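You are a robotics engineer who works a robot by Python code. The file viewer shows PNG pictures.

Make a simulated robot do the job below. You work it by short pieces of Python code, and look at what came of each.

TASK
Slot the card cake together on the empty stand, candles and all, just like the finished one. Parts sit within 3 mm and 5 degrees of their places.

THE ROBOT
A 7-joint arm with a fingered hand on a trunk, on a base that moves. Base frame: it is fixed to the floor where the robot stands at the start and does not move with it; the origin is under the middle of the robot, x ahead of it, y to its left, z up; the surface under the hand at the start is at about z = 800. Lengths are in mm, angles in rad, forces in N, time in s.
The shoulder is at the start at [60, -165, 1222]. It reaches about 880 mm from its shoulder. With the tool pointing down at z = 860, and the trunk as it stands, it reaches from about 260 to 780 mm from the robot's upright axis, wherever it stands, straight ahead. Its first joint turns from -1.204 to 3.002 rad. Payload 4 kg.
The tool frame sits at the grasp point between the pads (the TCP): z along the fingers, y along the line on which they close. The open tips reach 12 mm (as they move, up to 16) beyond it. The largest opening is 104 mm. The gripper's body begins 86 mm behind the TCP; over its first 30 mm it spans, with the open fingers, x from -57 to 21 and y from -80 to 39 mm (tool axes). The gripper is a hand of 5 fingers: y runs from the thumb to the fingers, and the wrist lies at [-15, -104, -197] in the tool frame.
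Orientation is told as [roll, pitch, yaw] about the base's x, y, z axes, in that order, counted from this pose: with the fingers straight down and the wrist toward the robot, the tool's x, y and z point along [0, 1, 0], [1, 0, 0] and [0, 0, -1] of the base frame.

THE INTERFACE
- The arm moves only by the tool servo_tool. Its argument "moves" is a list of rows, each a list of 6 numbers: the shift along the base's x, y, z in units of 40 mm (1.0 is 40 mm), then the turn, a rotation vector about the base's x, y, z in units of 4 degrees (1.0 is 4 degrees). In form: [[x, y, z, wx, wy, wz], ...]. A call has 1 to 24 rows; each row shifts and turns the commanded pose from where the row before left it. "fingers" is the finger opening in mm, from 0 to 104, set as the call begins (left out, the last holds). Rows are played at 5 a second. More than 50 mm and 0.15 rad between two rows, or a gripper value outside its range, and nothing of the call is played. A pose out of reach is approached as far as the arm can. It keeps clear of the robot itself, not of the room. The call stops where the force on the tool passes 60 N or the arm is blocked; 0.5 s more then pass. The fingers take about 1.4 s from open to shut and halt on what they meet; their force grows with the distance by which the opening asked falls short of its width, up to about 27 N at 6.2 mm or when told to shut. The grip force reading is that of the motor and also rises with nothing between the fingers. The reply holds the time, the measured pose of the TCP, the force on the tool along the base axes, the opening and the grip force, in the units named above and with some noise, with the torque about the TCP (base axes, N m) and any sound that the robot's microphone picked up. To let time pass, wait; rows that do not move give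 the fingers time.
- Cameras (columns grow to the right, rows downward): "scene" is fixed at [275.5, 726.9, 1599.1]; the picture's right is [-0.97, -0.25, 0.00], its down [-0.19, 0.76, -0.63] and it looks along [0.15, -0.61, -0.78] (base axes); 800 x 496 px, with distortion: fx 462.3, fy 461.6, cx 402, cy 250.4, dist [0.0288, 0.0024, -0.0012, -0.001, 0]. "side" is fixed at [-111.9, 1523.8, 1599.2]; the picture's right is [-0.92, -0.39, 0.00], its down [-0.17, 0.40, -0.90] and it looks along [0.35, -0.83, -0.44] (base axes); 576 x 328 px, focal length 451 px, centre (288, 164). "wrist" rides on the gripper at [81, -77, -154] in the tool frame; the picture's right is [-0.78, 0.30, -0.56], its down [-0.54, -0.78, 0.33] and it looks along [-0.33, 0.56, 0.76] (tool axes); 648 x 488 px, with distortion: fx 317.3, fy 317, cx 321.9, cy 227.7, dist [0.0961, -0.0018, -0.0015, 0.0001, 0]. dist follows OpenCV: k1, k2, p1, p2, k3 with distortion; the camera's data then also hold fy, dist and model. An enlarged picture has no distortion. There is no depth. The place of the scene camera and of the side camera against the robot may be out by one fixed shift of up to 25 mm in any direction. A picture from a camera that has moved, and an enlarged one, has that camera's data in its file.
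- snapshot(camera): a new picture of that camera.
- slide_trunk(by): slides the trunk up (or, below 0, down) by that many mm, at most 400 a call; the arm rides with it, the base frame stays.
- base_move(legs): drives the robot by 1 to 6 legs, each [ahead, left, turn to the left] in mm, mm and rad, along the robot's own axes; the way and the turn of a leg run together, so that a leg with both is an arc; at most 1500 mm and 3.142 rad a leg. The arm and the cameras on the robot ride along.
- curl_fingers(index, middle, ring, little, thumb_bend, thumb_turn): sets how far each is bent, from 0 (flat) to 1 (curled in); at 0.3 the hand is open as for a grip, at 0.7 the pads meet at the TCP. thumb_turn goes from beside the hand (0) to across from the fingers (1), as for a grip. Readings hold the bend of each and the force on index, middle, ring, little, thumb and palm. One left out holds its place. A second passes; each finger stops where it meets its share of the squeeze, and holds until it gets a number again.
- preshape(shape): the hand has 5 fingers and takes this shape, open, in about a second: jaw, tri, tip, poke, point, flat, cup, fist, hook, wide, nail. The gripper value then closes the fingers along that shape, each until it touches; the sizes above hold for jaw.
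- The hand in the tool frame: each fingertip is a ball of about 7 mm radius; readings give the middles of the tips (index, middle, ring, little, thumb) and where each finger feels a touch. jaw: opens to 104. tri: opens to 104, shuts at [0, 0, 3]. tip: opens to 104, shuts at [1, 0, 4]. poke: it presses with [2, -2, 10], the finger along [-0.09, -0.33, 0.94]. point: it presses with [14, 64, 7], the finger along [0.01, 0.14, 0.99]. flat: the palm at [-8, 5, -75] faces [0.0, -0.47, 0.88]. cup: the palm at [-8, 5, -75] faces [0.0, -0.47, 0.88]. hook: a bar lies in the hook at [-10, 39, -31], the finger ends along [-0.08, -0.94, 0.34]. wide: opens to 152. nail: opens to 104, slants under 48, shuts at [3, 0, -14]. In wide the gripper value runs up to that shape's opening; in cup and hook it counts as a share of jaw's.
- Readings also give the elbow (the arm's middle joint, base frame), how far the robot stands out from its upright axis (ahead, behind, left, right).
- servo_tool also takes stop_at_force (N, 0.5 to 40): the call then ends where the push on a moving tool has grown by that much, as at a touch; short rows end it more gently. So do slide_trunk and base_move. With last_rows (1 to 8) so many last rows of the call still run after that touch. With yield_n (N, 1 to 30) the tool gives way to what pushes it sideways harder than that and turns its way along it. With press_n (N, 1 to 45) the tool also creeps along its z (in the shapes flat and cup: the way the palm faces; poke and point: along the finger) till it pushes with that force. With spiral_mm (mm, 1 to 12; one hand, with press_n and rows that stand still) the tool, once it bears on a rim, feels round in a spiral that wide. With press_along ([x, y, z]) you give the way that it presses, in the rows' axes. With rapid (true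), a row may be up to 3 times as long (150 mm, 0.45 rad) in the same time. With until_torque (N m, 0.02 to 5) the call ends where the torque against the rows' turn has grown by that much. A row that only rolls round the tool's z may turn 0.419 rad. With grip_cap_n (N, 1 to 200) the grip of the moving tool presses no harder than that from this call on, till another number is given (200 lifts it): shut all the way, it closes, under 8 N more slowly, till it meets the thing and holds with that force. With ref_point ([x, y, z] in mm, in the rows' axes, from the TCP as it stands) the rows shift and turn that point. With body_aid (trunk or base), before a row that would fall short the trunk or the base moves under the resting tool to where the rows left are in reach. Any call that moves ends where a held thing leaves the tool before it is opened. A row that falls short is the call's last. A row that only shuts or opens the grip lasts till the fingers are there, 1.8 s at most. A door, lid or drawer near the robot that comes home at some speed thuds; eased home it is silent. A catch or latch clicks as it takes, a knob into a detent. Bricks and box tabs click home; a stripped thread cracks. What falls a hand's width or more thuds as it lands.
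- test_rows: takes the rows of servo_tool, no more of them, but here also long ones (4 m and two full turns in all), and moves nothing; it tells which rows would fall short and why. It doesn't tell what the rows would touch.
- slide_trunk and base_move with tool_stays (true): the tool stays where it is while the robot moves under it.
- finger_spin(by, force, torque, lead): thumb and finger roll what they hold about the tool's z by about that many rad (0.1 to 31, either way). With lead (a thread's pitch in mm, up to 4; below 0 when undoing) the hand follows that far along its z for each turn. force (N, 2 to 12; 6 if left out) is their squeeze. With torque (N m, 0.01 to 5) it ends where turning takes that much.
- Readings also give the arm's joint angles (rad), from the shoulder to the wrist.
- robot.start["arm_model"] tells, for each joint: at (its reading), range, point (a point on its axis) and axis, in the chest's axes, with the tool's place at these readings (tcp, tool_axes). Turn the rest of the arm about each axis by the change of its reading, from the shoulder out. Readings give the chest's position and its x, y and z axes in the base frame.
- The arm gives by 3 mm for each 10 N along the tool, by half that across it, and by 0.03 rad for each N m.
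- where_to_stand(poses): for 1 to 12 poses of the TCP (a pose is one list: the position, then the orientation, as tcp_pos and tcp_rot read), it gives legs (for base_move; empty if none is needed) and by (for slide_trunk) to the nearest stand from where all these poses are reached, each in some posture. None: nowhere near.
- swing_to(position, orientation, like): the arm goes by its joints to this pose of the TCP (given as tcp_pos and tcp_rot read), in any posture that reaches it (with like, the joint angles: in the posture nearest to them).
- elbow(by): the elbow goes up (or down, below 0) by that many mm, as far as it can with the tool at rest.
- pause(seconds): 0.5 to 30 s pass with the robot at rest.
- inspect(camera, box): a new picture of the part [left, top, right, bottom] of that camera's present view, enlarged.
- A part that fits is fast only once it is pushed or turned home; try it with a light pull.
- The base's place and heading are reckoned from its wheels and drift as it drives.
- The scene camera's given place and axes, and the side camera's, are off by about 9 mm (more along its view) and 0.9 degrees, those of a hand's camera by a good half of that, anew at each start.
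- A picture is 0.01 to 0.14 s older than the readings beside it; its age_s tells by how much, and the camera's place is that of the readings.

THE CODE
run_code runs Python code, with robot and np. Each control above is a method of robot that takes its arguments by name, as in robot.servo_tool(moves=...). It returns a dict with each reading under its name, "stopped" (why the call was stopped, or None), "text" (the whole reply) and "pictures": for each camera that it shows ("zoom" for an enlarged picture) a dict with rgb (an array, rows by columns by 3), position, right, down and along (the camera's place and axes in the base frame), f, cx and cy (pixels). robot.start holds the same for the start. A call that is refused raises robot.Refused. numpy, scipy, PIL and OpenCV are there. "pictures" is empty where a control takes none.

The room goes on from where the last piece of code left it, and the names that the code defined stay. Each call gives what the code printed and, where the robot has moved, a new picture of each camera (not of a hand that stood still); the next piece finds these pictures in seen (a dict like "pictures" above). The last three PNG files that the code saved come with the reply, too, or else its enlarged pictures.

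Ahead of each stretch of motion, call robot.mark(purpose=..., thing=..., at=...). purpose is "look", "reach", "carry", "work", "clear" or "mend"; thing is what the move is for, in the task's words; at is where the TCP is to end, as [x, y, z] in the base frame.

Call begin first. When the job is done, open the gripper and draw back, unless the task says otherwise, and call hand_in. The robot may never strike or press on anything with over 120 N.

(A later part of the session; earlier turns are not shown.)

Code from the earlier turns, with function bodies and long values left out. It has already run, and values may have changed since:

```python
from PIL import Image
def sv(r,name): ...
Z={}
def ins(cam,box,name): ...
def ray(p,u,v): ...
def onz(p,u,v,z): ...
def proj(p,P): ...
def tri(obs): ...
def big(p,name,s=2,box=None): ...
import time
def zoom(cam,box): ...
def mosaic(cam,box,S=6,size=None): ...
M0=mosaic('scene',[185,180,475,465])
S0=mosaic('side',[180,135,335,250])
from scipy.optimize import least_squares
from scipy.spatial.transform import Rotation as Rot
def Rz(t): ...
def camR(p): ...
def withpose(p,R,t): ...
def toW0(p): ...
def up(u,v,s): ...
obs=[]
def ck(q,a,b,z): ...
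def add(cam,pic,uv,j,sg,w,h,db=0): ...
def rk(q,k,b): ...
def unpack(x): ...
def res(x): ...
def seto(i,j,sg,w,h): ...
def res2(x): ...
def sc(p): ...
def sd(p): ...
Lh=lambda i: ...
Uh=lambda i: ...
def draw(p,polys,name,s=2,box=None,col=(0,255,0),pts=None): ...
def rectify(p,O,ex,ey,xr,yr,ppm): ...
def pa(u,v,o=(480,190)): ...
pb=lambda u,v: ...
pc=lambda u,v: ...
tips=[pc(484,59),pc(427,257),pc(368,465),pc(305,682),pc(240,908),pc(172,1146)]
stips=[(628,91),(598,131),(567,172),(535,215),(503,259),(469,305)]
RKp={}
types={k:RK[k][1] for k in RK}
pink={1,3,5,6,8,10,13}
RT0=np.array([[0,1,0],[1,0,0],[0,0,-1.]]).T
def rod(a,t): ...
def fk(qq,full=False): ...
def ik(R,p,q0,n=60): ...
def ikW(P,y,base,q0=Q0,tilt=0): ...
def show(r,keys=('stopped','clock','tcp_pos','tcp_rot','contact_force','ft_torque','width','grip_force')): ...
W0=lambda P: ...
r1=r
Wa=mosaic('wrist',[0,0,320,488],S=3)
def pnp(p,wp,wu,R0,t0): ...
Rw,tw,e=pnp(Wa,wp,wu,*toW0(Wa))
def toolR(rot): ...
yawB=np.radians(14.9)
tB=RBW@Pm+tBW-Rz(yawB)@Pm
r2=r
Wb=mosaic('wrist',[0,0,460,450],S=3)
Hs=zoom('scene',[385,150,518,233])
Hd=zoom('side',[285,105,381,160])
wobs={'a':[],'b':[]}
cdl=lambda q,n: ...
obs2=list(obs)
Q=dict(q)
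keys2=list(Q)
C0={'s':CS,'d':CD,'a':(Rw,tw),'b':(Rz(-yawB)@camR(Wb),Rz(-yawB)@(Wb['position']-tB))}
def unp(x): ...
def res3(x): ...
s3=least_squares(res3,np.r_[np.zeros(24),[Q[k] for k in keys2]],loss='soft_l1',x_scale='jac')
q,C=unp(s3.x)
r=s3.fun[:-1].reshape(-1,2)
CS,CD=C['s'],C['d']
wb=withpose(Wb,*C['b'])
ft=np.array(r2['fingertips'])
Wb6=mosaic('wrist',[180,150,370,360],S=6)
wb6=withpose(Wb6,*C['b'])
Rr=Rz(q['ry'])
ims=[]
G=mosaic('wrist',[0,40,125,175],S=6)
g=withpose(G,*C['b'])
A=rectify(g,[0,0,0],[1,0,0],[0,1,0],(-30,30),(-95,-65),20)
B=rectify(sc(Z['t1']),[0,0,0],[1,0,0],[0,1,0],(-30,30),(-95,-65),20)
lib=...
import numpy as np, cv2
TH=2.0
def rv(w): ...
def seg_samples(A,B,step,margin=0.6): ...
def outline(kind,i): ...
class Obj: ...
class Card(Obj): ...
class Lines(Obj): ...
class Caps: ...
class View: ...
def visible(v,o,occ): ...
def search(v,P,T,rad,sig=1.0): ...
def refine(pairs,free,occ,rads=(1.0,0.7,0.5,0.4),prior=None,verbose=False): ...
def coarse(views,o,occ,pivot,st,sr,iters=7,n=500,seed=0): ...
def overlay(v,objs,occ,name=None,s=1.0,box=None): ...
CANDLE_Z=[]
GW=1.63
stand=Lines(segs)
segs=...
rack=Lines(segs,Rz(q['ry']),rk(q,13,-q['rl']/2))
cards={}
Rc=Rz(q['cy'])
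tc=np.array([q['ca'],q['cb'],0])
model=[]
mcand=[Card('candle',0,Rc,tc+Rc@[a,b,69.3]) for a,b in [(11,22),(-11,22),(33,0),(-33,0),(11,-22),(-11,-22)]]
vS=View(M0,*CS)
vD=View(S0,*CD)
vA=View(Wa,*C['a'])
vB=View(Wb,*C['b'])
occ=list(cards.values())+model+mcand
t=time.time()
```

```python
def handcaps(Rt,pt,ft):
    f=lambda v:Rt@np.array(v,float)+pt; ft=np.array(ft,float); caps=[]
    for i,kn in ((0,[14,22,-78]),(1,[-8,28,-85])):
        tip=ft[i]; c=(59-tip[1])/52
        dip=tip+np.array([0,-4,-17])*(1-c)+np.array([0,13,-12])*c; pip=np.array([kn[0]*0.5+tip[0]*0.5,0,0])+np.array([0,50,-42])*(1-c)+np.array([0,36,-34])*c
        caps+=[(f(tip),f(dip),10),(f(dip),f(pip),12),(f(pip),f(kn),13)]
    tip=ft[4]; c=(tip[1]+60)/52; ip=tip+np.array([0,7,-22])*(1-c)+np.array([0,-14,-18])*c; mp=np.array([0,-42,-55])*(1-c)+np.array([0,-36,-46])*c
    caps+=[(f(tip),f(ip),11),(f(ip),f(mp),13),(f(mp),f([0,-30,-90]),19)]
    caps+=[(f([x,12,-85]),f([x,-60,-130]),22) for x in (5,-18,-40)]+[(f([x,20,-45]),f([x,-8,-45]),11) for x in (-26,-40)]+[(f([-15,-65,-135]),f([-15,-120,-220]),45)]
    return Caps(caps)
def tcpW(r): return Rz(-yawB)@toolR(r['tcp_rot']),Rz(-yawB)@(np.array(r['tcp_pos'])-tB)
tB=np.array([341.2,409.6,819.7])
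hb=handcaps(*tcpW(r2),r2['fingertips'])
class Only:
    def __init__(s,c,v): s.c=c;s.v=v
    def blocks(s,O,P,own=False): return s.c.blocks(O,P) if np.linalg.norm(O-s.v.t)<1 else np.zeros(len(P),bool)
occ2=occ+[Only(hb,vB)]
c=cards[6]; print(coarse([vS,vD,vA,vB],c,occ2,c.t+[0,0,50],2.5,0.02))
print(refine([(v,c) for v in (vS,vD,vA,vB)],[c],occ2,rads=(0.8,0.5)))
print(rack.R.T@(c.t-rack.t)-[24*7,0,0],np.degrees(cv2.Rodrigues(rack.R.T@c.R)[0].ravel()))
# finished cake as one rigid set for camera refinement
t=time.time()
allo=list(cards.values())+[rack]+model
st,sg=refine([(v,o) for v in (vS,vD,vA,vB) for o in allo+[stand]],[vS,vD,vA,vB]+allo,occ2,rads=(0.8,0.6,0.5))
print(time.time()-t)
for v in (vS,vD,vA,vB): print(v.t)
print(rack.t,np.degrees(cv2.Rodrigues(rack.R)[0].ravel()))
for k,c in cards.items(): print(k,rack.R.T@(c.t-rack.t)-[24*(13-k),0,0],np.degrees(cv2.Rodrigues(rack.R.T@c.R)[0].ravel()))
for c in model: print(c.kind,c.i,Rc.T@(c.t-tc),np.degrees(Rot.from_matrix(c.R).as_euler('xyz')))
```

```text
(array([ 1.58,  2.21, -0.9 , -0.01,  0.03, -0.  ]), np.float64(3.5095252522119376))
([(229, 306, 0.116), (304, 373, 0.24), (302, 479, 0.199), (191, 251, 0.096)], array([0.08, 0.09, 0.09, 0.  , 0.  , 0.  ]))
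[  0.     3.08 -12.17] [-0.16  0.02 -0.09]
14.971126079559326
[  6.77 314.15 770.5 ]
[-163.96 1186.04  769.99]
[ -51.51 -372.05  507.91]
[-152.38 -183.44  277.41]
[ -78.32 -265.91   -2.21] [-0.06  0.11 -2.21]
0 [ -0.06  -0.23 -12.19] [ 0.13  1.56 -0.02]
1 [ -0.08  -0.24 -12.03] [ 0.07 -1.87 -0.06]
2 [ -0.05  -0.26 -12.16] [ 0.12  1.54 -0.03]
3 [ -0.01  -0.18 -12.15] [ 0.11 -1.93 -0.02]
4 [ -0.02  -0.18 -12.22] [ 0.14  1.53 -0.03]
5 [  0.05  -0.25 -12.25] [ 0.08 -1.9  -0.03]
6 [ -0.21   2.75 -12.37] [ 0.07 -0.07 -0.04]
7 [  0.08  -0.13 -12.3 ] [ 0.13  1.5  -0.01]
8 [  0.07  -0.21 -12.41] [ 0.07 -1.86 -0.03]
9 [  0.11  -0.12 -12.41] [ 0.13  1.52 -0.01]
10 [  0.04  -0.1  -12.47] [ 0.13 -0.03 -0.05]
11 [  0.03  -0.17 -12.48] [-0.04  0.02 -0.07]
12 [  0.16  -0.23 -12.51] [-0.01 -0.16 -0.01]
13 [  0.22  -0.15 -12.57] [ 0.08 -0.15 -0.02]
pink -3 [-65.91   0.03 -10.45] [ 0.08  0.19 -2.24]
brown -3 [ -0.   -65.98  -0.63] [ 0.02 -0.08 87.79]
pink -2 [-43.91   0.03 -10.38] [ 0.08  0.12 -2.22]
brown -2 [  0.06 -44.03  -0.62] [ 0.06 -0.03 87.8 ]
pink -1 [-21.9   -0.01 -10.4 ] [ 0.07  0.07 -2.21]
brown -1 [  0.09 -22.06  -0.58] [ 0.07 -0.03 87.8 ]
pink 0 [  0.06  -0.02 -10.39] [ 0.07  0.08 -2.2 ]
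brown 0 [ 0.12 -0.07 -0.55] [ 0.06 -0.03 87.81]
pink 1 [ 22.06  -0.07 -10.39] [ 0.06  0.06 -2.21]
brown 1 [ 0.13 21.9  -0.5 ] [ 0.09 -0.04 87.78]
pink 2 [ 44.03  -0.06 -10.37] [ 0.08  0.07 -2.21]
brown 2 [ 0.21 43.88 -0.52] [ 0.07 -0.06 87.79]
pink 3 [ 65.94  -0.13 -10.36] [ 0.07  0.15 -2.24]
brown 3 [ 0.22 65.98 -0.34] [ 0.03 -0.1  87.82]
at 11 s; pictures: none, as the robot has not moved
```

```python
CS=(vS.R.copy(),vS.t.copy());CD=(vD.R.copy(),vD.t.copy())
MOUNT=[]  # samples of the nominal mount
def addmount(r,p=None):
    p=p or r['pictures']['wrist'];Rt=toolR(r['tcp_rot']);MOUNT.append((Rt.T@camR(p),Rt.T@(np.array(p['position'])-r['tcp_pos'])))
addmount(robot.start);addmount(r1,Wa);addmount(r2,Wb)
def mount(): return Rot.from_matrix([m[0] for m in MOUNT]).mean().as_matrix(),np.mean([m[1] for m in MOUNT],0)
MN=mount()
def toolB(p): R=camR(p)@MN[0].T; return R,np.array(p['position'])-R@MN[1]
RB=Rz(yawB)
def toolW(p): R,t=toolB(p); return RB.T@R,RB.T@(t-tB)
for nm,i,o in [('index',0,[(sc(Hs),*up(205,660,1.5)),(sd(Hd),*up(253,503,2)),(vB.pic(),997,642)]),('thumb',4,[(sc(Hs),*up(769,629,1.5)),(sd(Hd),*up(652,516,2)),(vB.pic(),851,1247)])]:
    X,e=tri(o); R,t=toolB(Wb); print(nm,X,e,R@ft[i]+t-RB@X)
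for v in (vA,vB):
    R,t=toolW(v.p); print('X',R.T@(v.t-t)-MN[1],np.degrees(cv2.Rodrigues(R.T@v.R@MN[0].T)[0].ravel()))
def logR(R): return cv2.Rodrigues(R)[0].ravel()
def plan(wps,v=160,w=0.55,rr=25,acc=350,vend=None):
    """wps: list of (R,p) in W, first = present pose -> sampled poses at 5 Hz"""
    Z_=[np.r_[p,logR(R@wps[0][0].T)*v/w] for R,p in wps];pts=[Z_[0]]
    for i in range(1,len(Z_)-1):
        a,b,c=Z_[i-1],Z_[i],Z_[i+1];r_=rr[i-1] if hasattr(rr,'__len__') else rr
        la,lc=np.linalg.norm(a-b),np.linalg.norm(c-b)
        A=b+(a-b)/la*min(r_,la*(0.5 if i>1 else 0.9));Cc=b+(c-b)/lc*min(r_,lc*(0.5 if i<len(Z_)-2 else 0.9))
        pts+=[(1-s)**2*A+2*s*(1-s)*b+s*s*Cc for s in np.linspace(0,1,12)]
    pts=np.array(pts+[Z_[-1]]);s=np.r_[0,np.cumsum(np.linalg.norm(np.diff(pts,axis=0),axis=1))];L=s[-1]
    ss=np.linspace(0,L,400);sm=(ss[1:]+ss[:-1])/2
    vv=np.minimum(v,np.minimum(np.sqrt(2*acc*sm),np.sqrt(2*acc*0.6*(L-sm))))
    T=np.r_[0,np.cumsum(np.diff(ss)/vv)];n=max(1,int(np.ceil(T[-1]/0.2)))
    sk=np.interp(np.arange(n+1)/n*T[-1],T,ss);P=np.stack([np.interp(sk,s,pts[:,j]) for j in range(6)],1)
    return [(rv(x[3:]*w/v)@wps[0][0],x[:3]) for x in P]
def torows(P): return [np.r_[RB@(b[1]-a[1])/40,np.degrees(RB@logR(b[0]@a[0].T))/4].tolist() for a,b in zip(P,P[1:])]
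ST={'r':r2,'pic':Wb};LOG=[]
def took(r):
    ST['r']=r
    ST['pic']=r['pictures']['wrist'] if 'wrist' in r.get('pictures',{}) else robot.snapshot(camera='wrist')['pictures']['wrist']
    addmount(r,ST['pic']);LOG.append({k:v for k,v in r.items() if k not in('pictures','text')})
def now(): return toolW(ST['pic'])
def brief(r):
    R,t=now(); print('tcpW',t,'rot',np.degrees(logR(R@RT0.T)),'F',RB.T@np.array(r['contact_force']),'T',np.round(RB.T@np.array(r['ft_torque']),2),'w',r['width'],'gf',r['grip_force'],'stop',r['stopped'],'t',r['clock'])
def servo(rows,**kw):
    r=robot.servo_tool(moves=rows,**kw);took(r);brief(r);return r
def go(wps,v=160,w=0.55,rr=25,acc=350,extra=0,**kw):
    rows=torows(plan([now()]+wps,v,w,rr,acc))+[[0]*6]*extra
    assert len(rows)<=24,len(rows)
    return servo(rows,**kw)
def mark(pu,th,p): robot.mark(purpose=pu,thing=th,at=(RB@np.array(p,float)+tB).round(1).tolist())
print(now())
c=cards[13];Rg=rack.R@RT0;pg=c.R@[0,4,c.H-3.5]+c.t;print(pg)
mark('reach','short pink card',pg)
r=go([(Rg,pg+[0,0,22])],v=80,fingers=14,extra=1);print(r['fingertips'],r['bend'])
```

```text
index [ -25.34 -263.49  122.73] [0.65, 0.6, 0.38] [341.02 409.34 821.38]
thumb [-143.22 -269.49  124.19] [0.49, 0.49, 0.68] [340.27 410.37 821.03]
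X [3.25 7.15 3.18] [ 0.07  0.44 -0.13]
X [3.38 5.6  3.8 ] [ 0.    0.42 -0.22]
(array([[ 0.04,  1.  ,  0.  ],
       [ 1.  , -0.04,  0.  ],
       [ 0.  ,  0.  , -1.  ]]), array([ -83.34, -269.86,  127.47]))
[ -78.01 -262.11   36.72]
tcpW [ -78.12 -262.27   58.29] rot [-0.    0.02 -2.5 ] F [-0.85  1.47  0.3 ] T [-0.01 -0.03  0.02] w 15.7 gf 11.6 stop None t 13.2
[[7.7, 8.2, 1.8], [-8.9, 10.2, 2.9], [-24.4, -7.1, -57.6], [-36.2, -7.7, -63.7], [1.4, -8.2, 0.0]] [0.7, 0.69, 0.96, 0.97, 0.65, 1.0]
at 13 s; pictures: scene, wrist, side
```

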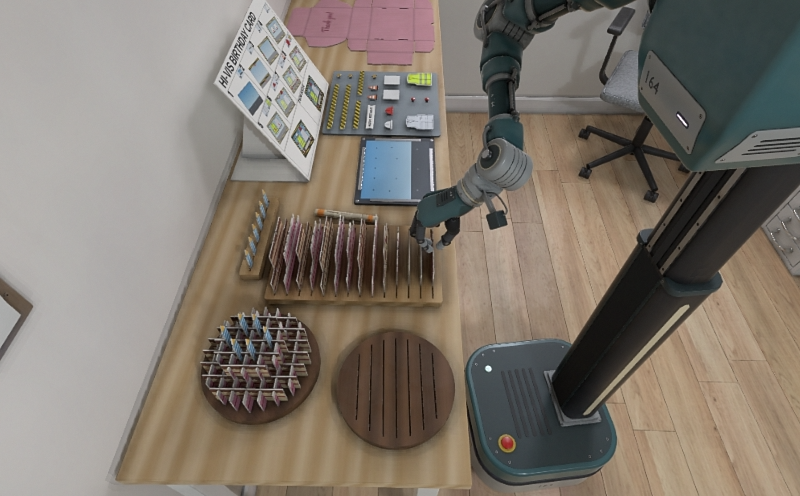

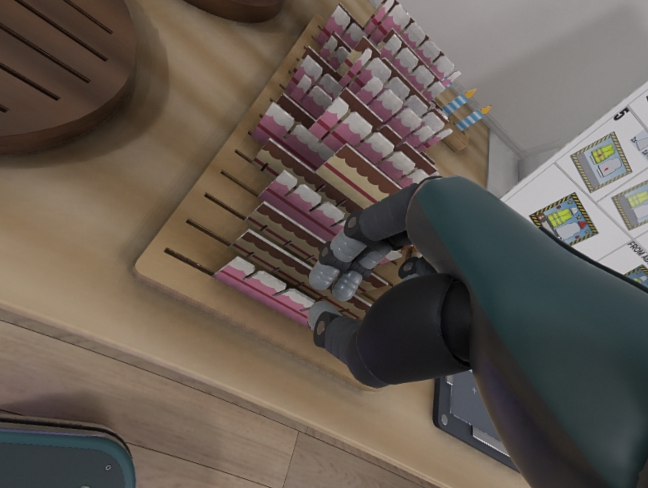

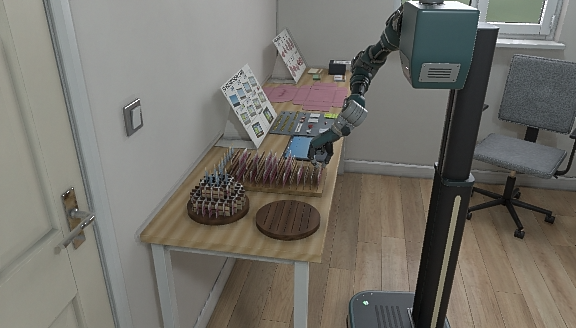

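```python
print(r['text'])
Hs=zoom('scene',[375,195,508,278]); Hd=zoom('side',[275,125,371,180]); Hw=zoom('wrist',[240,200,456,363])
R,t=now(); ftw=np.array(r['fingertips'])@R.T+t
XM=(rv(np.radians([0.03,0.43,-0.18]))@MN[0],MN[1]+[3.3,6.3,3.5])
def camW(p): R,t=toolW(p); return R@XM[0],R@XM[1]+t
draw(sc(Hs),[],'a.png',2,(150,50,600,450),pts=ftw);draw(sd(Hd),[],'b.png',3,(130,40,450,300),pts=ftw);draw(withpose(Hw,*camW(Hw)),cards[13].lines(),'c.png',1.5,pts=ftw)
```

```text
clock: 13.2
tcp_pos: [332.0, 136.1, 876.2]
tcp_rot: [0.0, 0.0, 0.216]
contact_force: [-1.2, 1.2, 0.3]
ft_torque: [0.0, -0.03, 0.02]
width: 15.7
grip_force: 11.6
shape: tri
bend: [0.7, 0.69, 0.96, 0.97, 0.65, 1.0]
finger forces: [0.0, 0.0, 0.0, 0.1, 0.0, 0.1]
fingertips: [[7.7, 8.2, 1.8], [-8.9, 10.2, 2.9], [-24.4, -7.1, -57.6], [-36.2, -7.7, -63.7], [1.4, -8.2, 0.0]]
joint angles: [0.469, 0.873, -1.51, 2.166, -0.131, -1.372, 1.672]
elbow: [279.8, -204.5, 1162.1]
joints allow a turn about the tool's z of: [0.873, -1.571]
trunk travel left (down, up): [-866.0, 44.0]
robot x, y, heading: [-26.2, 125.5, 0.348]
stands out: [389.0, 240.0, 240.0, 481.0]
chest position: [-19.0, 123.5, 1369.7]
chest axes: [[0.9393, 0.3432, -0.0012], [-0.3432, 0.9393, 0.0026], [0.002, -0.002, 1.0]]
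at 13 s; pictures: a.png, b.png, c.png
```

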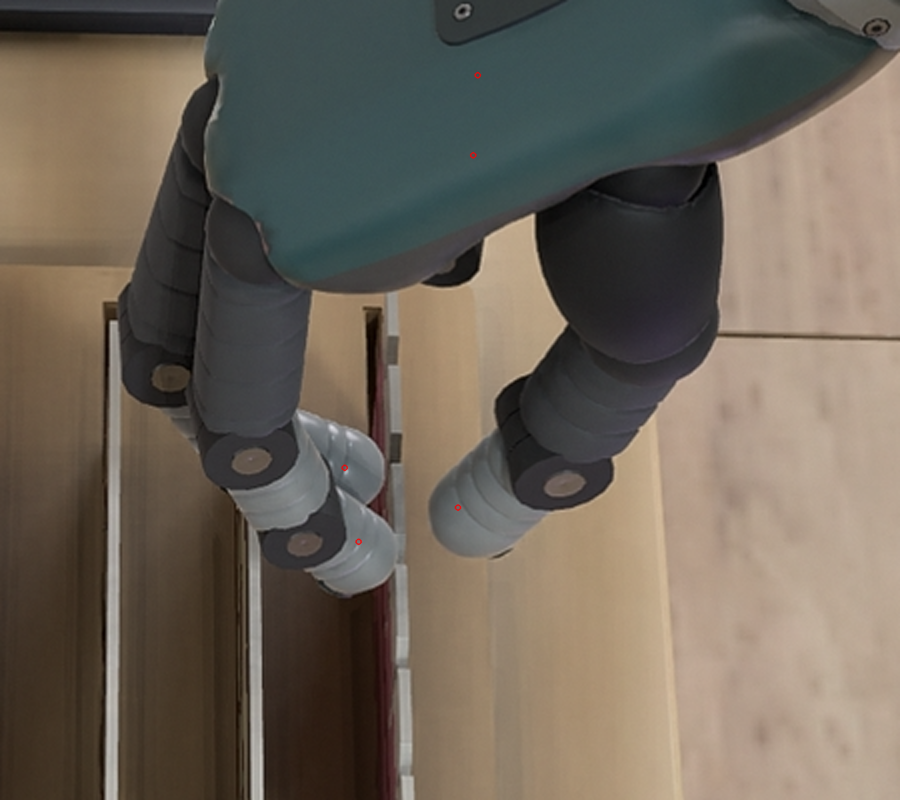

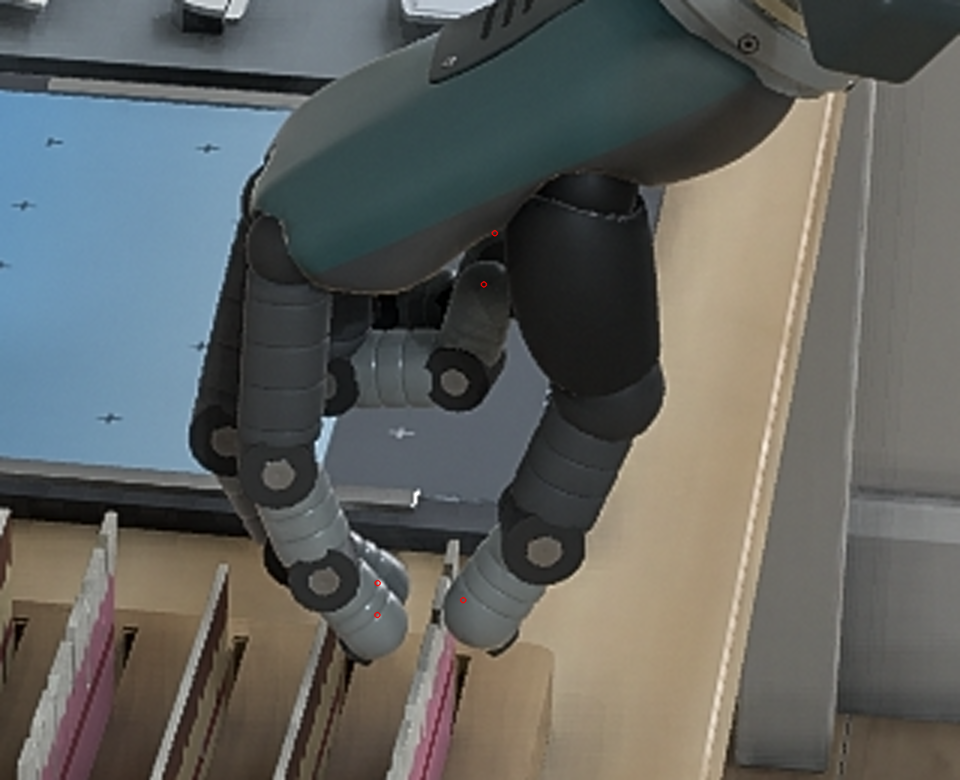

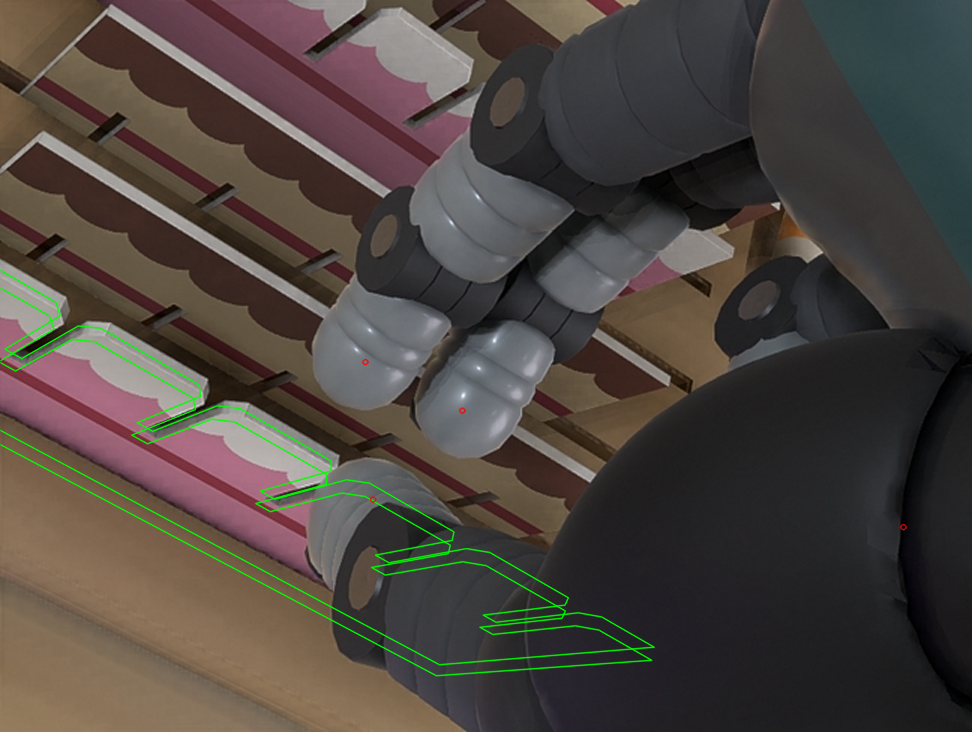

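```python
r=robot.pause(seconds=0.5);p_old=ST['pic'];took(r);brief(r);print(r['fingertips'],r['bend'],p_old['position'],ST['pic']['position'])
def wview(box=(0,0,432,400),S=3):
    p=mosaic('wrist',list(box),S=S);return View(p,*camW(p))
def hand(): return handcaps(*now(),ST['r']['fingertips'])
def coarse_cam(v,objs,occ,st=1.5,sr=0.004,n=400,iters=10):
    rng=np.random.default_rng(0);X=[];T=[]
    for o in objs:
        m=visible(v,o,occ);X.append(o.X[m]@o.R.T+o.t);T.append(o.T[m]@o.R.T)
    X=np.vstack(X);T=np.vstack(T);idx=rng.choice(len(X),min(500,len(X)),replace=False);X=X[idx];T=T[idx];pv=X.mean(0)
    s0=np.r_[np.ones(3)*st,np.ones(3)*sr];mu=np.zeros(6);Cv=np.diag(s0**2)
    for it in range(iters):
        x=rng.multivariate_normal(mu,Cv,n);x[0]=mu;R=Rot.from_rotvec(x[:,3:]).as_matrix();blur=[1.0,0.8,0.6,0.4,0.3][it*5//iters]
        uv,nn,mm=v.pr(np.einsum('kij,nj->kni',R,X-pv)+pv+x[:,None,:3],np.einsum('kij,nj->kni',R,T))
        sig=float(np.clip(np.round(blur/np.median(mm)),1,8));S=np.minimum(v.g(uv,nn,sig)/0.06,1).mean(1)-0.002*((x/s0)**2).sum(1)
        k=np.argsort(-S)[:n//10];mu=x[k].mean(0);Cv=0.7*np.cov(x[k].T)+0.3*Cv
    R=rv(mu[3:]);v.t=R.T@(v.t-pv-mu[:3])+pv;v.R=R.T@v.R
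CAL=[(vA.p['position'],camR(vA.p),vA.t.copy(),vA.R.copy()),(vB.p['position'],camR(vB.p),vB.t.copy(),vB.R.copy())]
def locate(v,objs,occ,rec=True):
    t0,R0=v.t.copy(),v.R.copy();coarse_cam(v,objs,occ)
    st,sg=refine([(v,o) for o in objs],[v],occ,rads=(0.8,0.5,0.4))
    print('cam shift',v.t-t0,np.degrees(logR(v.R@R0.T)),'inl',sum(s[0] for s in st),sum(s[1] for s in st),'sig',sg[:3])
    if rec: CAL.append((v.p['position'],camR(v.p),v.t.copy(),v.R.copy()))
vC=wview();locate(vC,list(cards.values())+[rack,stand],occ+[hand()])
```

```text
tcpW [ -78.03 -262.33   58.4 ] rot [-0.01  0.02 -2.5 ] F [ 0.09 -0.44  0.3 ] T [-0.01 -0.01  0.01] w 11.4 gf 0.1 stop None t 13.7
[[9.7, 14.8, 4.2], [-8.7, 14.0, 5.2], [-24.4, -6.8, -56.2], [-37.1, -7.8, -62.0], [-0.1, -14.4, 2.9]] [0.65, 0.64, 0.95, 0.96, 0.66, 1.0] [ 240.4  198.2 1031.9] [ 240.5  198.2 1032. ]
cam shift [-1.36  0.77 -0.12] [ 0.04 -0.02 -0.  ] inl 2101 2479 sig [0.05 0.1  0.1 ]
at 14 s; pictures: scene, wrist, side, 090_zoom.png, 091_zoom.png, 092_zoom.png
```

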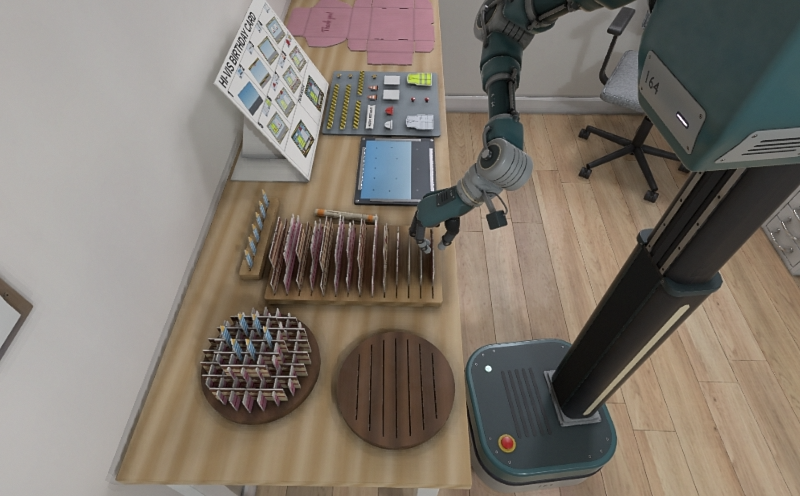

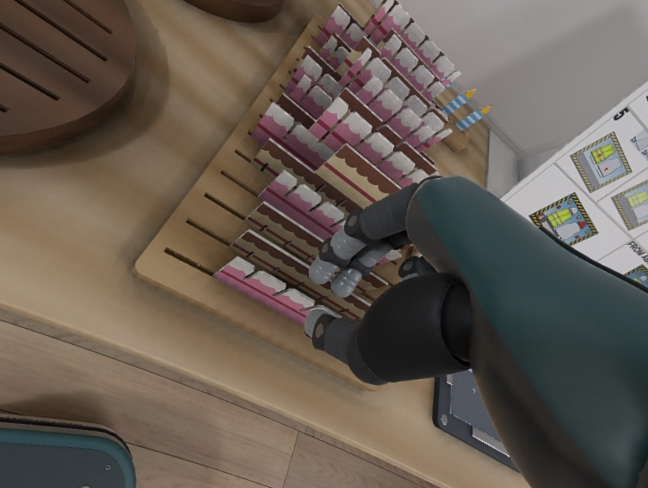

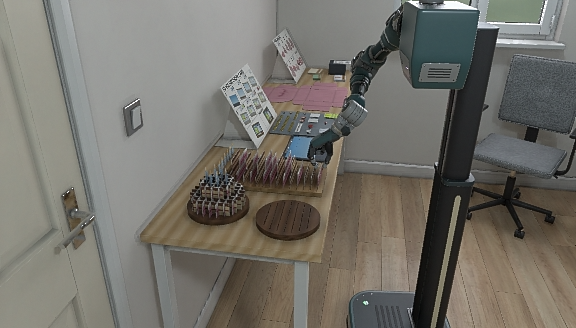

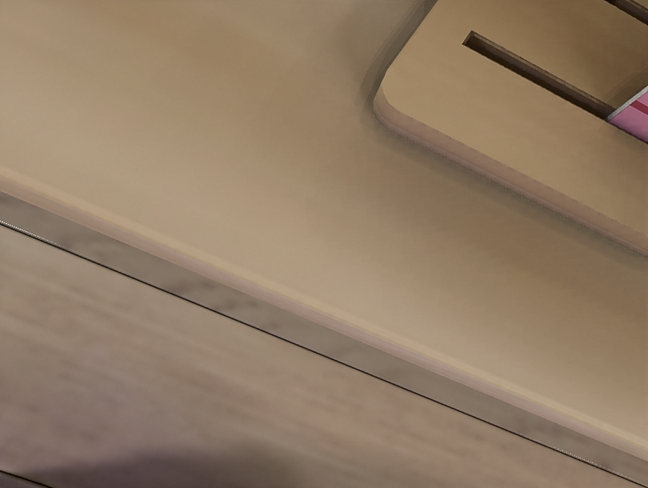

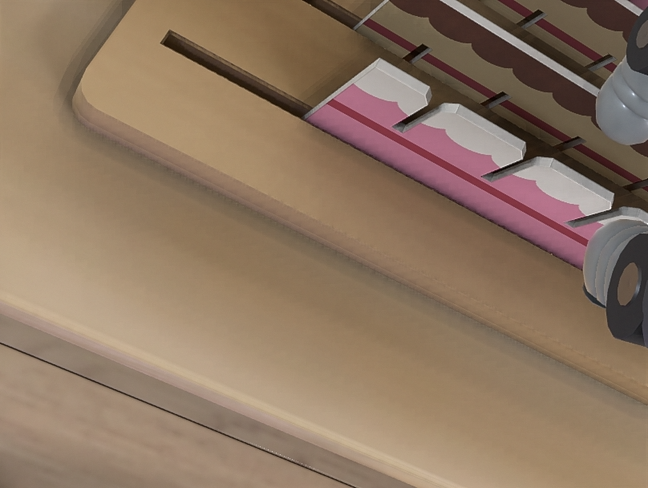

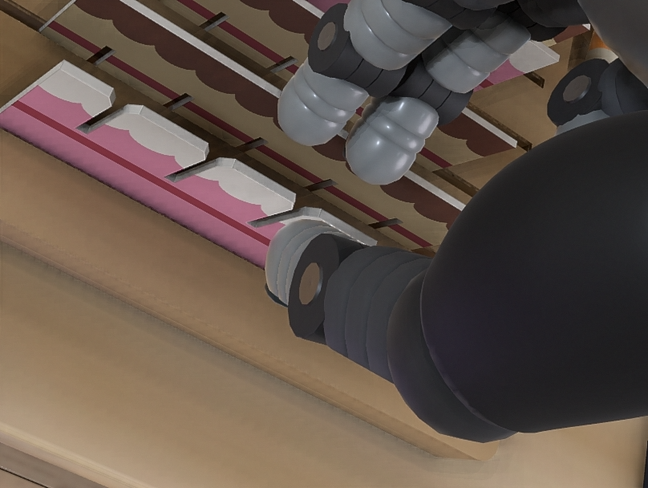

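```python
def balls(p,C_,rad=7):
    out=[]
    for c in C_:
        d=c-np.array(p['position']);d/=np.linalg.norm(d);e1=np.cross(d,[0,0,1.]);e1/=np.linalg.norm(e1);e2=np.cross(d,e1)
        out.append(np.array([c+rad*(np.cos(t)*e1+np.sin(t)*e2) for t in np.linspace(0,2*np.pi,40)]))
    return out
def tiny(): Image.fromarray(np.zeros((8,8,3),np.uint8)).save('n.png')
Hs=zoom('scene',[375,195,508,278]); Hd=zoom('side',[275,125,371,180]); Hw=zoom('wrist',[270,230,400,350])
R,t=now(); ftw=(np.array(r['fingertips'])@R.T+t)[[0,1,4]];print(ftw)
ims=[]
for p,s,b in [(sc(Hs),4,(260,230,440,380)),(sd(Hd),4,(200,170,380,320)),(withpose(Hw,vC.R,vC.t),1.25,(40,0,616,480))]:
    draw(p,balls(p,ftw),'n.png',s,b);ims.append(np.array(Image.open('n.png')))
Image.fromarray(np.hstack(ims)).save('n.png')
```

```text
[[ -62.82 -253.28   54.2 ]
 [ -64.43 -271.63   53.2 ]
 [ -92.42 -261.8    55.51]]
at 14 s; pictures: none, as the robot has not moved
```

View /workdir/runs/start0/n.png

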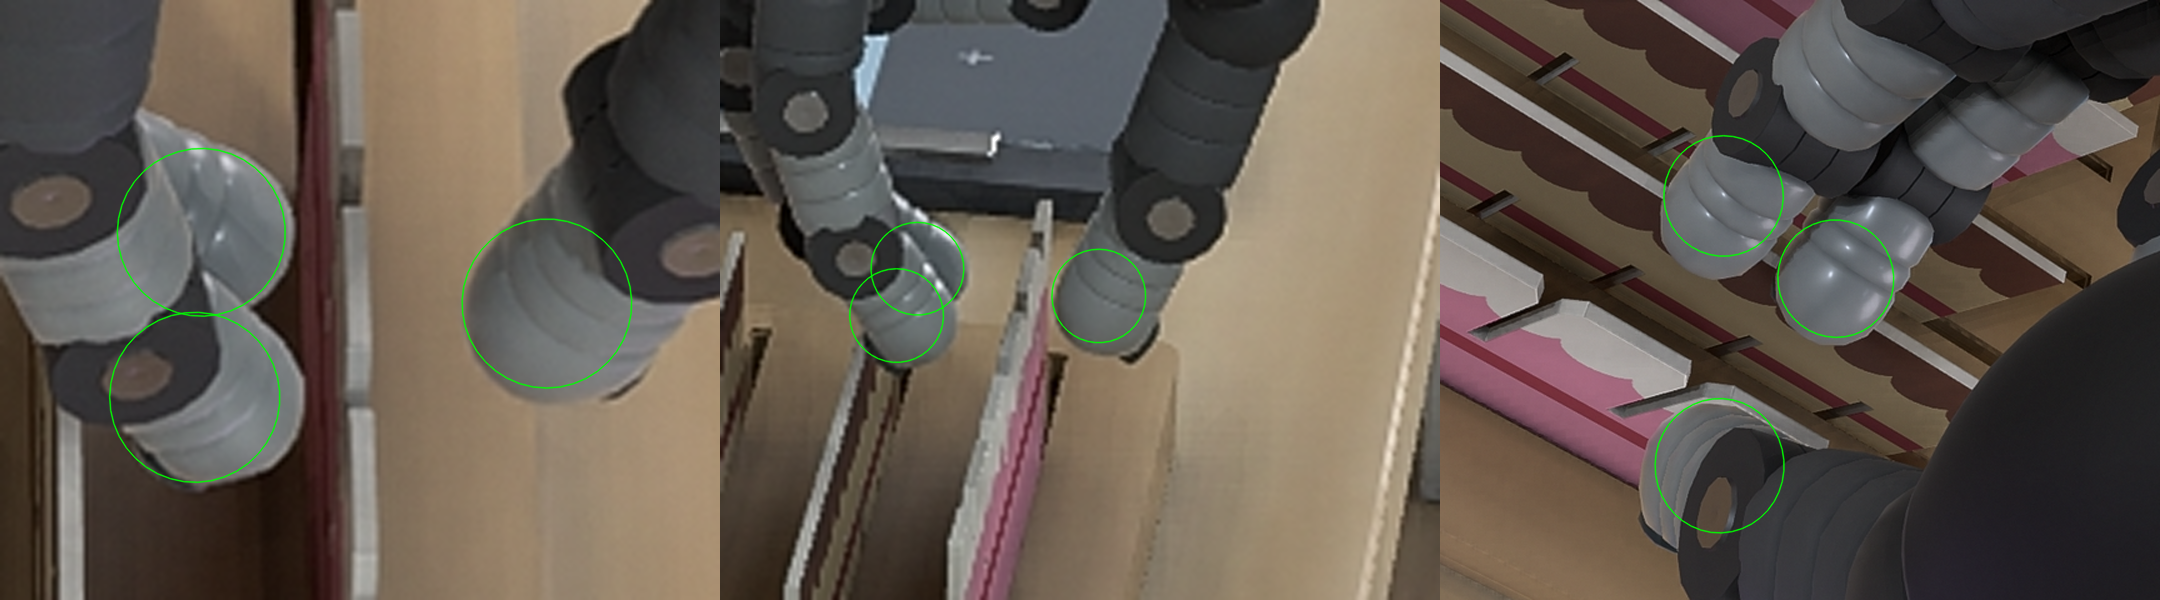

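```python
tB=np.array([341.2,409.6,820.9]);XM=(rv(np.radians([0.04,0.42,-0.18]))@MN[0],MN[1]+[4.0,5.6,2.45])
def nomW(pos,Rc_): R=Rc_@MN[0].T;t=np.array(pos)-R@MN[1];return RB.T@R,RB.T@(t-tB)
def feat(R,t): return np.r_[t/200,np.arctan2(R[1,1],R[0,1])/1.0]
GP={}
def kern(A,B): 
    d=((A[:,None]-B[None])**2).sum(2);return 4+1.5*(A-GP['m'])@(B-GP['m']).T+0.5*np.exp(-d/2)
def gpfit():
    F=[];Y=[]
    for pos,Rc_,t,R in CAL:
        Rn,tn=nomW(pos,Rc_);Rt=R@XM[0].T;tt=t-Rt@XM[1];F.append(feat(Rn,tn));Y.append(np.r_[tt-tn,logR(Rt@Rn.T)])
    F=np.array(F);Y=np.array(Y);GP['m']=F.mean(0);GP['F']=F;GP['Y']=Y;GP['a']=np.linalg.solve(kern(F,F)+0.03*np.eye(len(F)),Y)
def gpres(R,t): return (kern(feat(R,t)[None],GP['F'])@GP['a'])[0]
def toolW(p):
    R,t=nomW(p['position'],camR(p));e=gpres(R,t);return rv(e[3:])@R,t+e[:3]
def tonom(R,t): e=gpres(R,t);return rv(-e[3:])@R,t-e[:3]
def torows(P):
    P=[tonom(*x) for x in P]
    return [np.r_[RB@(b[1]-a[1])/40,np.degrees(RB@logR(b[0]@a[0].T))/4].tolist() for a,b in zip(P,P[1:])]
def tiny(): Image.fromarray(np.zeros((8,8,3),np.uint8)).save('t%d.png'%(len(LOG)%2))
gpfit();print(GP['Y'][:,:3],np.degrees(GP['Y'][:,3:]));print(now())
c=cards[13];Rg=rack.R@RT0;pg=c.R@[0,4,c.H-3.5]+c.t
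r=go([(Rg,pg)],v=60)
r=servo([[0]*6]*4,fingers=0,grip_cap_n=10);print(r['fingertips'],r['finger forces']);print(r['text'])
```

```text
[[ 1.44 -0.63  0.39]
 [ 0.14 -0.57 -0.11]
 [-0.62  0.16 -0.01]] [[ 0.02  0.04 -0.05]
 [ 0.   -0.04  0.04]
 [ 0.05 -0.03 -0.  ]]
(array([[ 0.04,  1.  ,  0.  ],
       [ 1.  , -0.04,  0.  ],
       [ 0.  ,  0.  , -1.  ]]), array([ -78.57, -262.27,   57.17]))
tcpW [ -77.59 -260.31   36.09] rot [ 0.16  0.62 -2.06] F [ 0.01  0.41 -0.3 ] T [ 0.05 -0.02  0.03] w 11.9 gf 0.1 stop None t 14.6
tcpW [ -77.22 -260.1    35.91] rot [ 0.19  0.57 -2.07] F [ 0.1  -0.03  0.7 ] T [-0.01 -0.02  0.01] w 0.1 gf 10.2 stop None t 16.2
[[7.8, 6.8, 4.2], [-8.6, 6.9, 2.8], [-24.9, -6.2, -61.4], [-35.8, -7.4, -67.7], [0.0, -6.1, 2.7]] [5.0, 4.1, 0.0, 0.0, 9.0, 0.0]
clock: 16.2
tcp_pos: [333.8, 138.1, 856.8]
tcp_rot: [0.0, 0.01, 0.225]
contact_force: [0.1, 0.0, 0.7]
mean force: [-0.16, -0.01, 0.01]
ft_torque: [-0.01, -0.02, 0.01]
width: 0.1
grip_force: 10.2
shape: tri
bend: [0.7, 0.7, 0.99, 1.0, 0.7, 1.0]
finger forces: [5.0, 4.1, 0.0, 0.0, 9.0, 0.0]
fingertips: [[7.8, 6.8, 4.2], [-8.6, 6.9, 2.8], [-24.9, -6.2, -61.4], [-35.8, -7.4, -67.7], [0.0, -6.1, 2.7]]
touch: [[8.8, 2.5, 3.3], [-9.2, 2.0, 3.1], -, -, [0.7, 0.7, 2.5]]
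joint angles: [0.454, 0.855, -1.511, 2.1, -0.141, -1.319, 1.677]
elbow: [269.3, -201.6, 1157.3]
joints allow a turn about the tool's z of: [1.047, -1.571]
trunk travel left (down, up): [-866.0, 44.0]
robot x, y, heading: [-26.2, 125.5, 0.348]
stands out: [386.0, 240.0, 240.0, 477.0]
chest position: [-18.9, 123.6, 1369.7]
chest axes: [[0.9393, 0.3432, -0.0013], [-0.3432, 0.9393, 0.0025], [0.0021, -0.002, 1.0]]
at 16 s; pictures: scene, wrist, side
```

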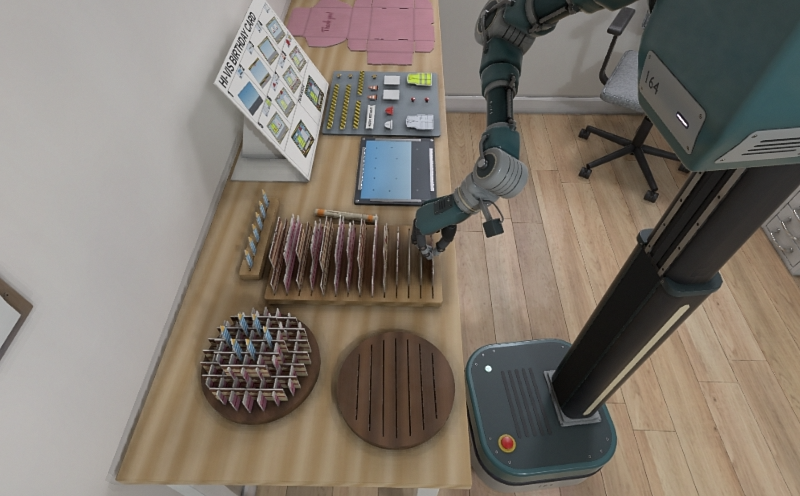

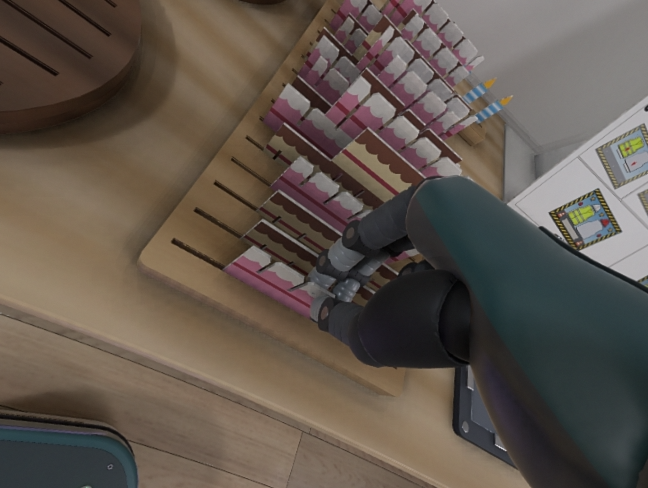

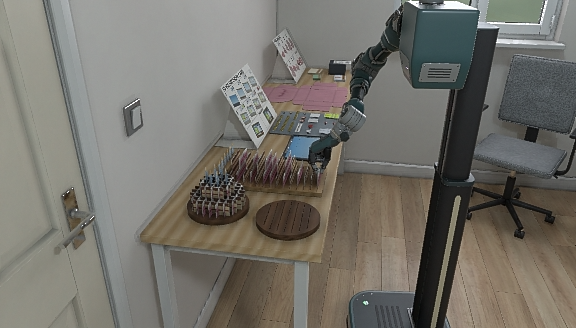

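```python
def sview(P,pad=25):
    full=sc(robot.start['pictures']['scene']);uv=proj(full,P);b=[uv[:,0].min()-pad/4,uv[:,1].min()-pad/4,uv[:,0].max()+pad/4,uv[:,1].max()+pad/4]
    cx,cy=(b[0]+b[2])/2,(b[1]+b[3])/2;w=max(b[2]-b[0],133.4);h=max(b[3]-b[1],82.7)
    return View(mosaic('scene',[cx-w/2,cy-h/2,cx+w/2,cy+h/2]),*CS)
def dview(P):
    full=sd(robot.start['pictures']['side']);uv=proj(full,P);c=(uv.min(0)+uv.max(0))/2
    return View(zoom('side',[c[0]-48,c[1]-27.3,c[0]+48,c[1]+27.3]),*CD)
def eul(R): return np.degrees(logR(R))
held=cards.pop(13);placed=[]
def others(): return list(cards.values())+placed+model+mcand
v=wview();locate(v,list(cards.values())+[rack,stand],others()+[held,hand()]);gpfit()
vs=sview(np.vstack(held.lines()));oc=others()+[hand()]
coarse([v,vs],held,oc,held.t+[0,0,30],1.0,0.015);print(refine([(v,held),(vs,held)],[held],oc,rads=(0.6,0.4)))
R,t=now();INH=(R.T@held.R,R.T@(held.t-t));print('card',held.t,eul(held.R),'in hand',INH[1],eul(INH[0]@RT0))
held.zmin=None
def toolfor(Rc_,tc_): Rt=Rc_@INH[0].T;return Rt,tc_-Rt@INH[1]
Rt,pt=toolfor(np.eye(3),np.array([-66,0,10.]))
mark('carry','short pink card',pt-[0,0,20])
r=go([(R,t+[0,0,32]),(Rt,pt+[0,0,6]),(Rt,pt)],v=150,rr=14);print(pt,eul(Rt@RT0.T),r['finger forces']);tiny()
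```

```text
cam shift [-0.15 -1.46  0.51] [-0.12 -0.04  0.04] inl 1432 1779 sig [0.06 0.12 0.13]
([(92, 124, 0.046), (86, 126, 0.079)], array([0.18, 0.27, 0.28, 0.01, 0.  , 0.  ]))
card [ -78.62 -266.09  -14.3 ] [ 0.42  1.84 -2.3 ] in hand [-5.12 -0.75 50.65] [1.3  0.27 0.25]
tcpW [-67.6    4.54  59.88] rot [-0.61 -1.59  0.46] F [-0.1   0.03 -0.5 ] T [-0.01  0.01  0.01] w 0.1 gf 10.2 stop None t 19.3
[-66.43   5.37  60.62] [-0.27 -1.3   0.25] [4.6, 4.0, 0.0, 0.0, 8.8, 0.0]
at 19 s; pictures: scene, wrist, side, t1.png
```

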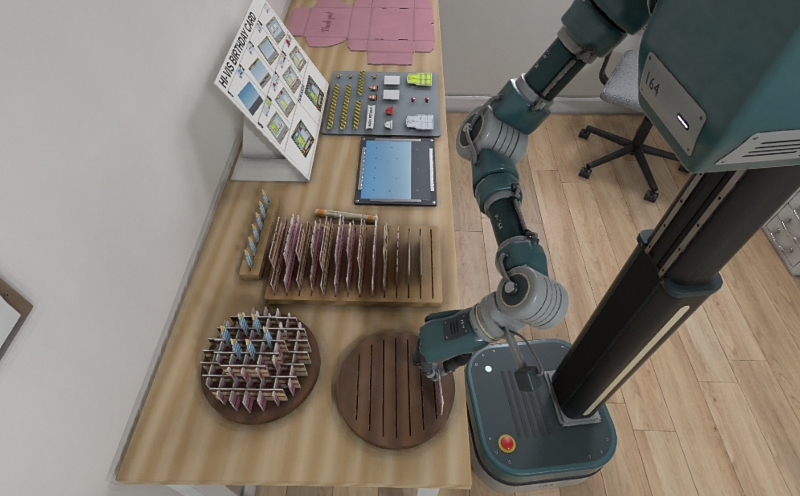

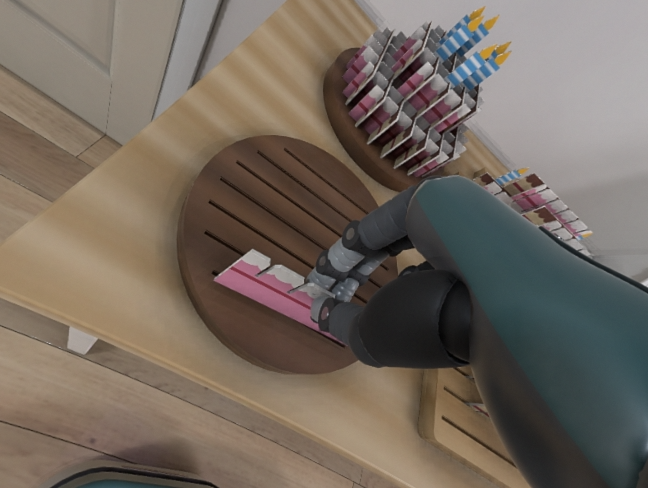

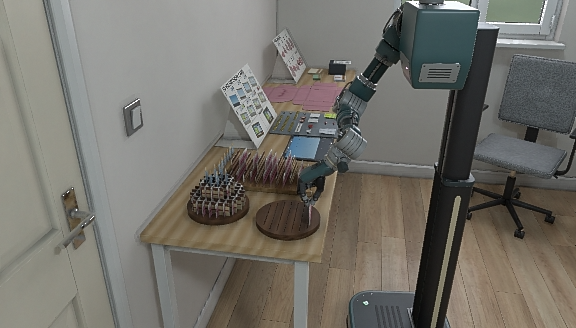

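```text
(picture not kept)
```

```python
def measure(show=True,st=1.5,sr=0.035,box=(150,0,500,400),S=3,statics=None,side=True):
    global INH,VV,TRUE
    v=wview(box,S);R,t=now();held.R=R@INH[0];held.t=R@INH[1]+t
    hc=hand();locate(v,statics or [stand]+model+placed,others()+[held,hc]);gpfit()
    Rt=v.R@XM[0].T;tt=v.t-Rt@XM[1];TRUE=(Rt,tt);held.R=Rt@INH[0];held.t=Rt@INH[1]+tt
    P=np.vstack(held.lines());V=[v,sview(P)]+([dview(P)] if side else []);oc=others()+[handcaps(Rt,tt,ST['r']['fingertips'])]
    if side: V[2].wt=0.5
    coarse(V,held,oc,tt,st,sr);s,sg=refine([(x,held) for x in V],[held],oc,rads=(0.6,0.4,0.3));VV=V
    INH=(Rt.T@held.R,Rt.T@(held.t-tt));print(s,'sig',sg[:3],np.degrees(sg[3:]))
    print('card',held.t,np.degrees(Rot.from_matrix(held.R).as_euler('xyz')),'in hand',INH[1],eul(INH[0]@RT0))
    if show:
        ims=[]
        for x in V:
            uv=x.pr(P);b=np.r_[uv.min(0)-25,uv.max(0)+25];im=overlay(x,[held]+([stand] if x is v else []),oc+[held],None,1.0,b);k=520/im.shape[0]
            k=min(k,900/im.shape[1]);im=overlay(x,[held]+([stand] if x is v else []),oc+[held],None,k,b);ims.append(np.pad(im,((0,max(0,522-im.shape[0])),(0,4),(0,0)))[:522])
        Image.fromarray(np.hstack(ims)).save('m%d.png'%(len(CAL)%2))
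    else: tiny()
measure()
```

```text
cam shift [-1.3  -1.09  1.15] [ 0.05  0.04 -0.04] inl 1718 2000 sig [0.08 0.18 0.28]
[(138, 158, 0.032), (105, 110, 0.04), (140, 191, 0.201)] sig [0.07 0.13 0.18] [0.2  0.09 0.08]
card [-70.01  -0.99   9.35] [0.51 2.19 3.07] in hand [-4.   -2.38 51.55] [ 3.74  1.07 -2.65]
at 19 s; pictures: m1.png
```

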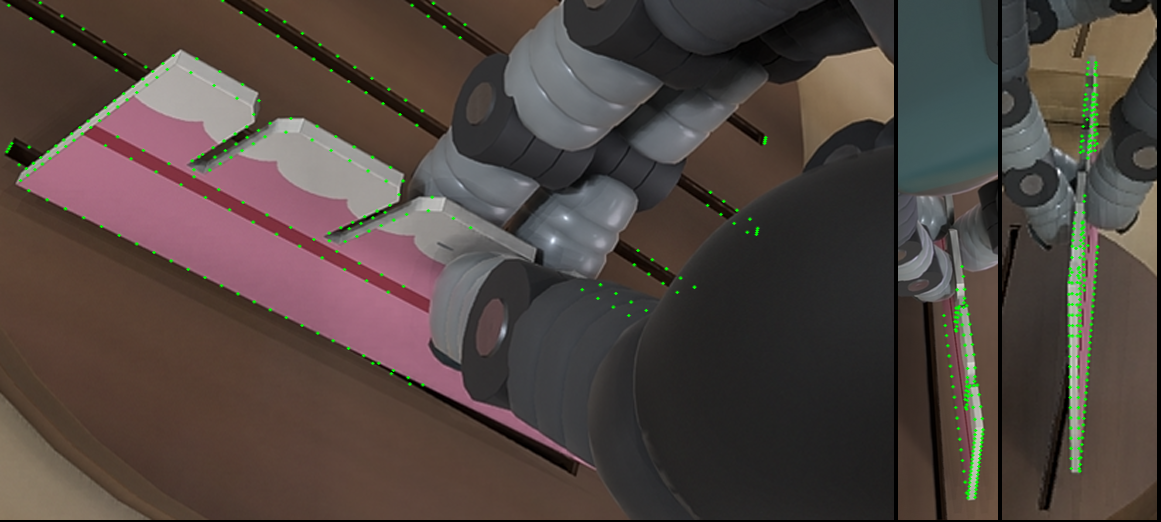

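```python
def rawrows(P): return [np.r_[RB@(b[1]-a[1])/40,np.degrees(RB@logR(b[0]@a[0].T))/4].tolist() for a,b in zip(P,P[1:])]
def nudge(Rc_,tc_,v=30,extra=2,**kw):
    Rt,pt=toolfor(Rc_,np.array(tc_,float));print('step',pt-TRUE[1],eul(Rt@TRUE[0].T))
    return servo(rawrows(plan([TRUE,(Rt,pt)],v=v,w=0.15,acc=120))+[[0]*6]*extra,**kw)
r=nudge(np.eye(3),[-66,0,2.5]);measure(st=0.7,sr=0.012)
```

```text
step [ 2.28  1.4  -6.88] [-0.46 -2.2  -3.06]
tcpW [-66.29   4.27  54.84] rot [-1.05 -3.48 -2.86] F [0.81 0.72 0.4 ] T [-0.01 -0.02 -0.01] w 0.1 gf 10.1 stop None t 20.8
cam shift [-0.29  0.84  0.78] [ 0.04 -0.05 -0.06] inl 1780 2046 sig [0.08 0.17 0.26]
[(144, 158, 0.04), (101, 109, 0.04), (147, 179, 0.211)] sig [0.08 0.13 0.19] [0.21 0.09 0.08]
card [-65.97   0.33   4.05] [ 0.17  0.29 -0.09] in hand [-3.92 -2.4  51.6 ] [ 3.82  1.18 -2.83]
at 21 s; pictures: scene, wrist, side, m0.png
```

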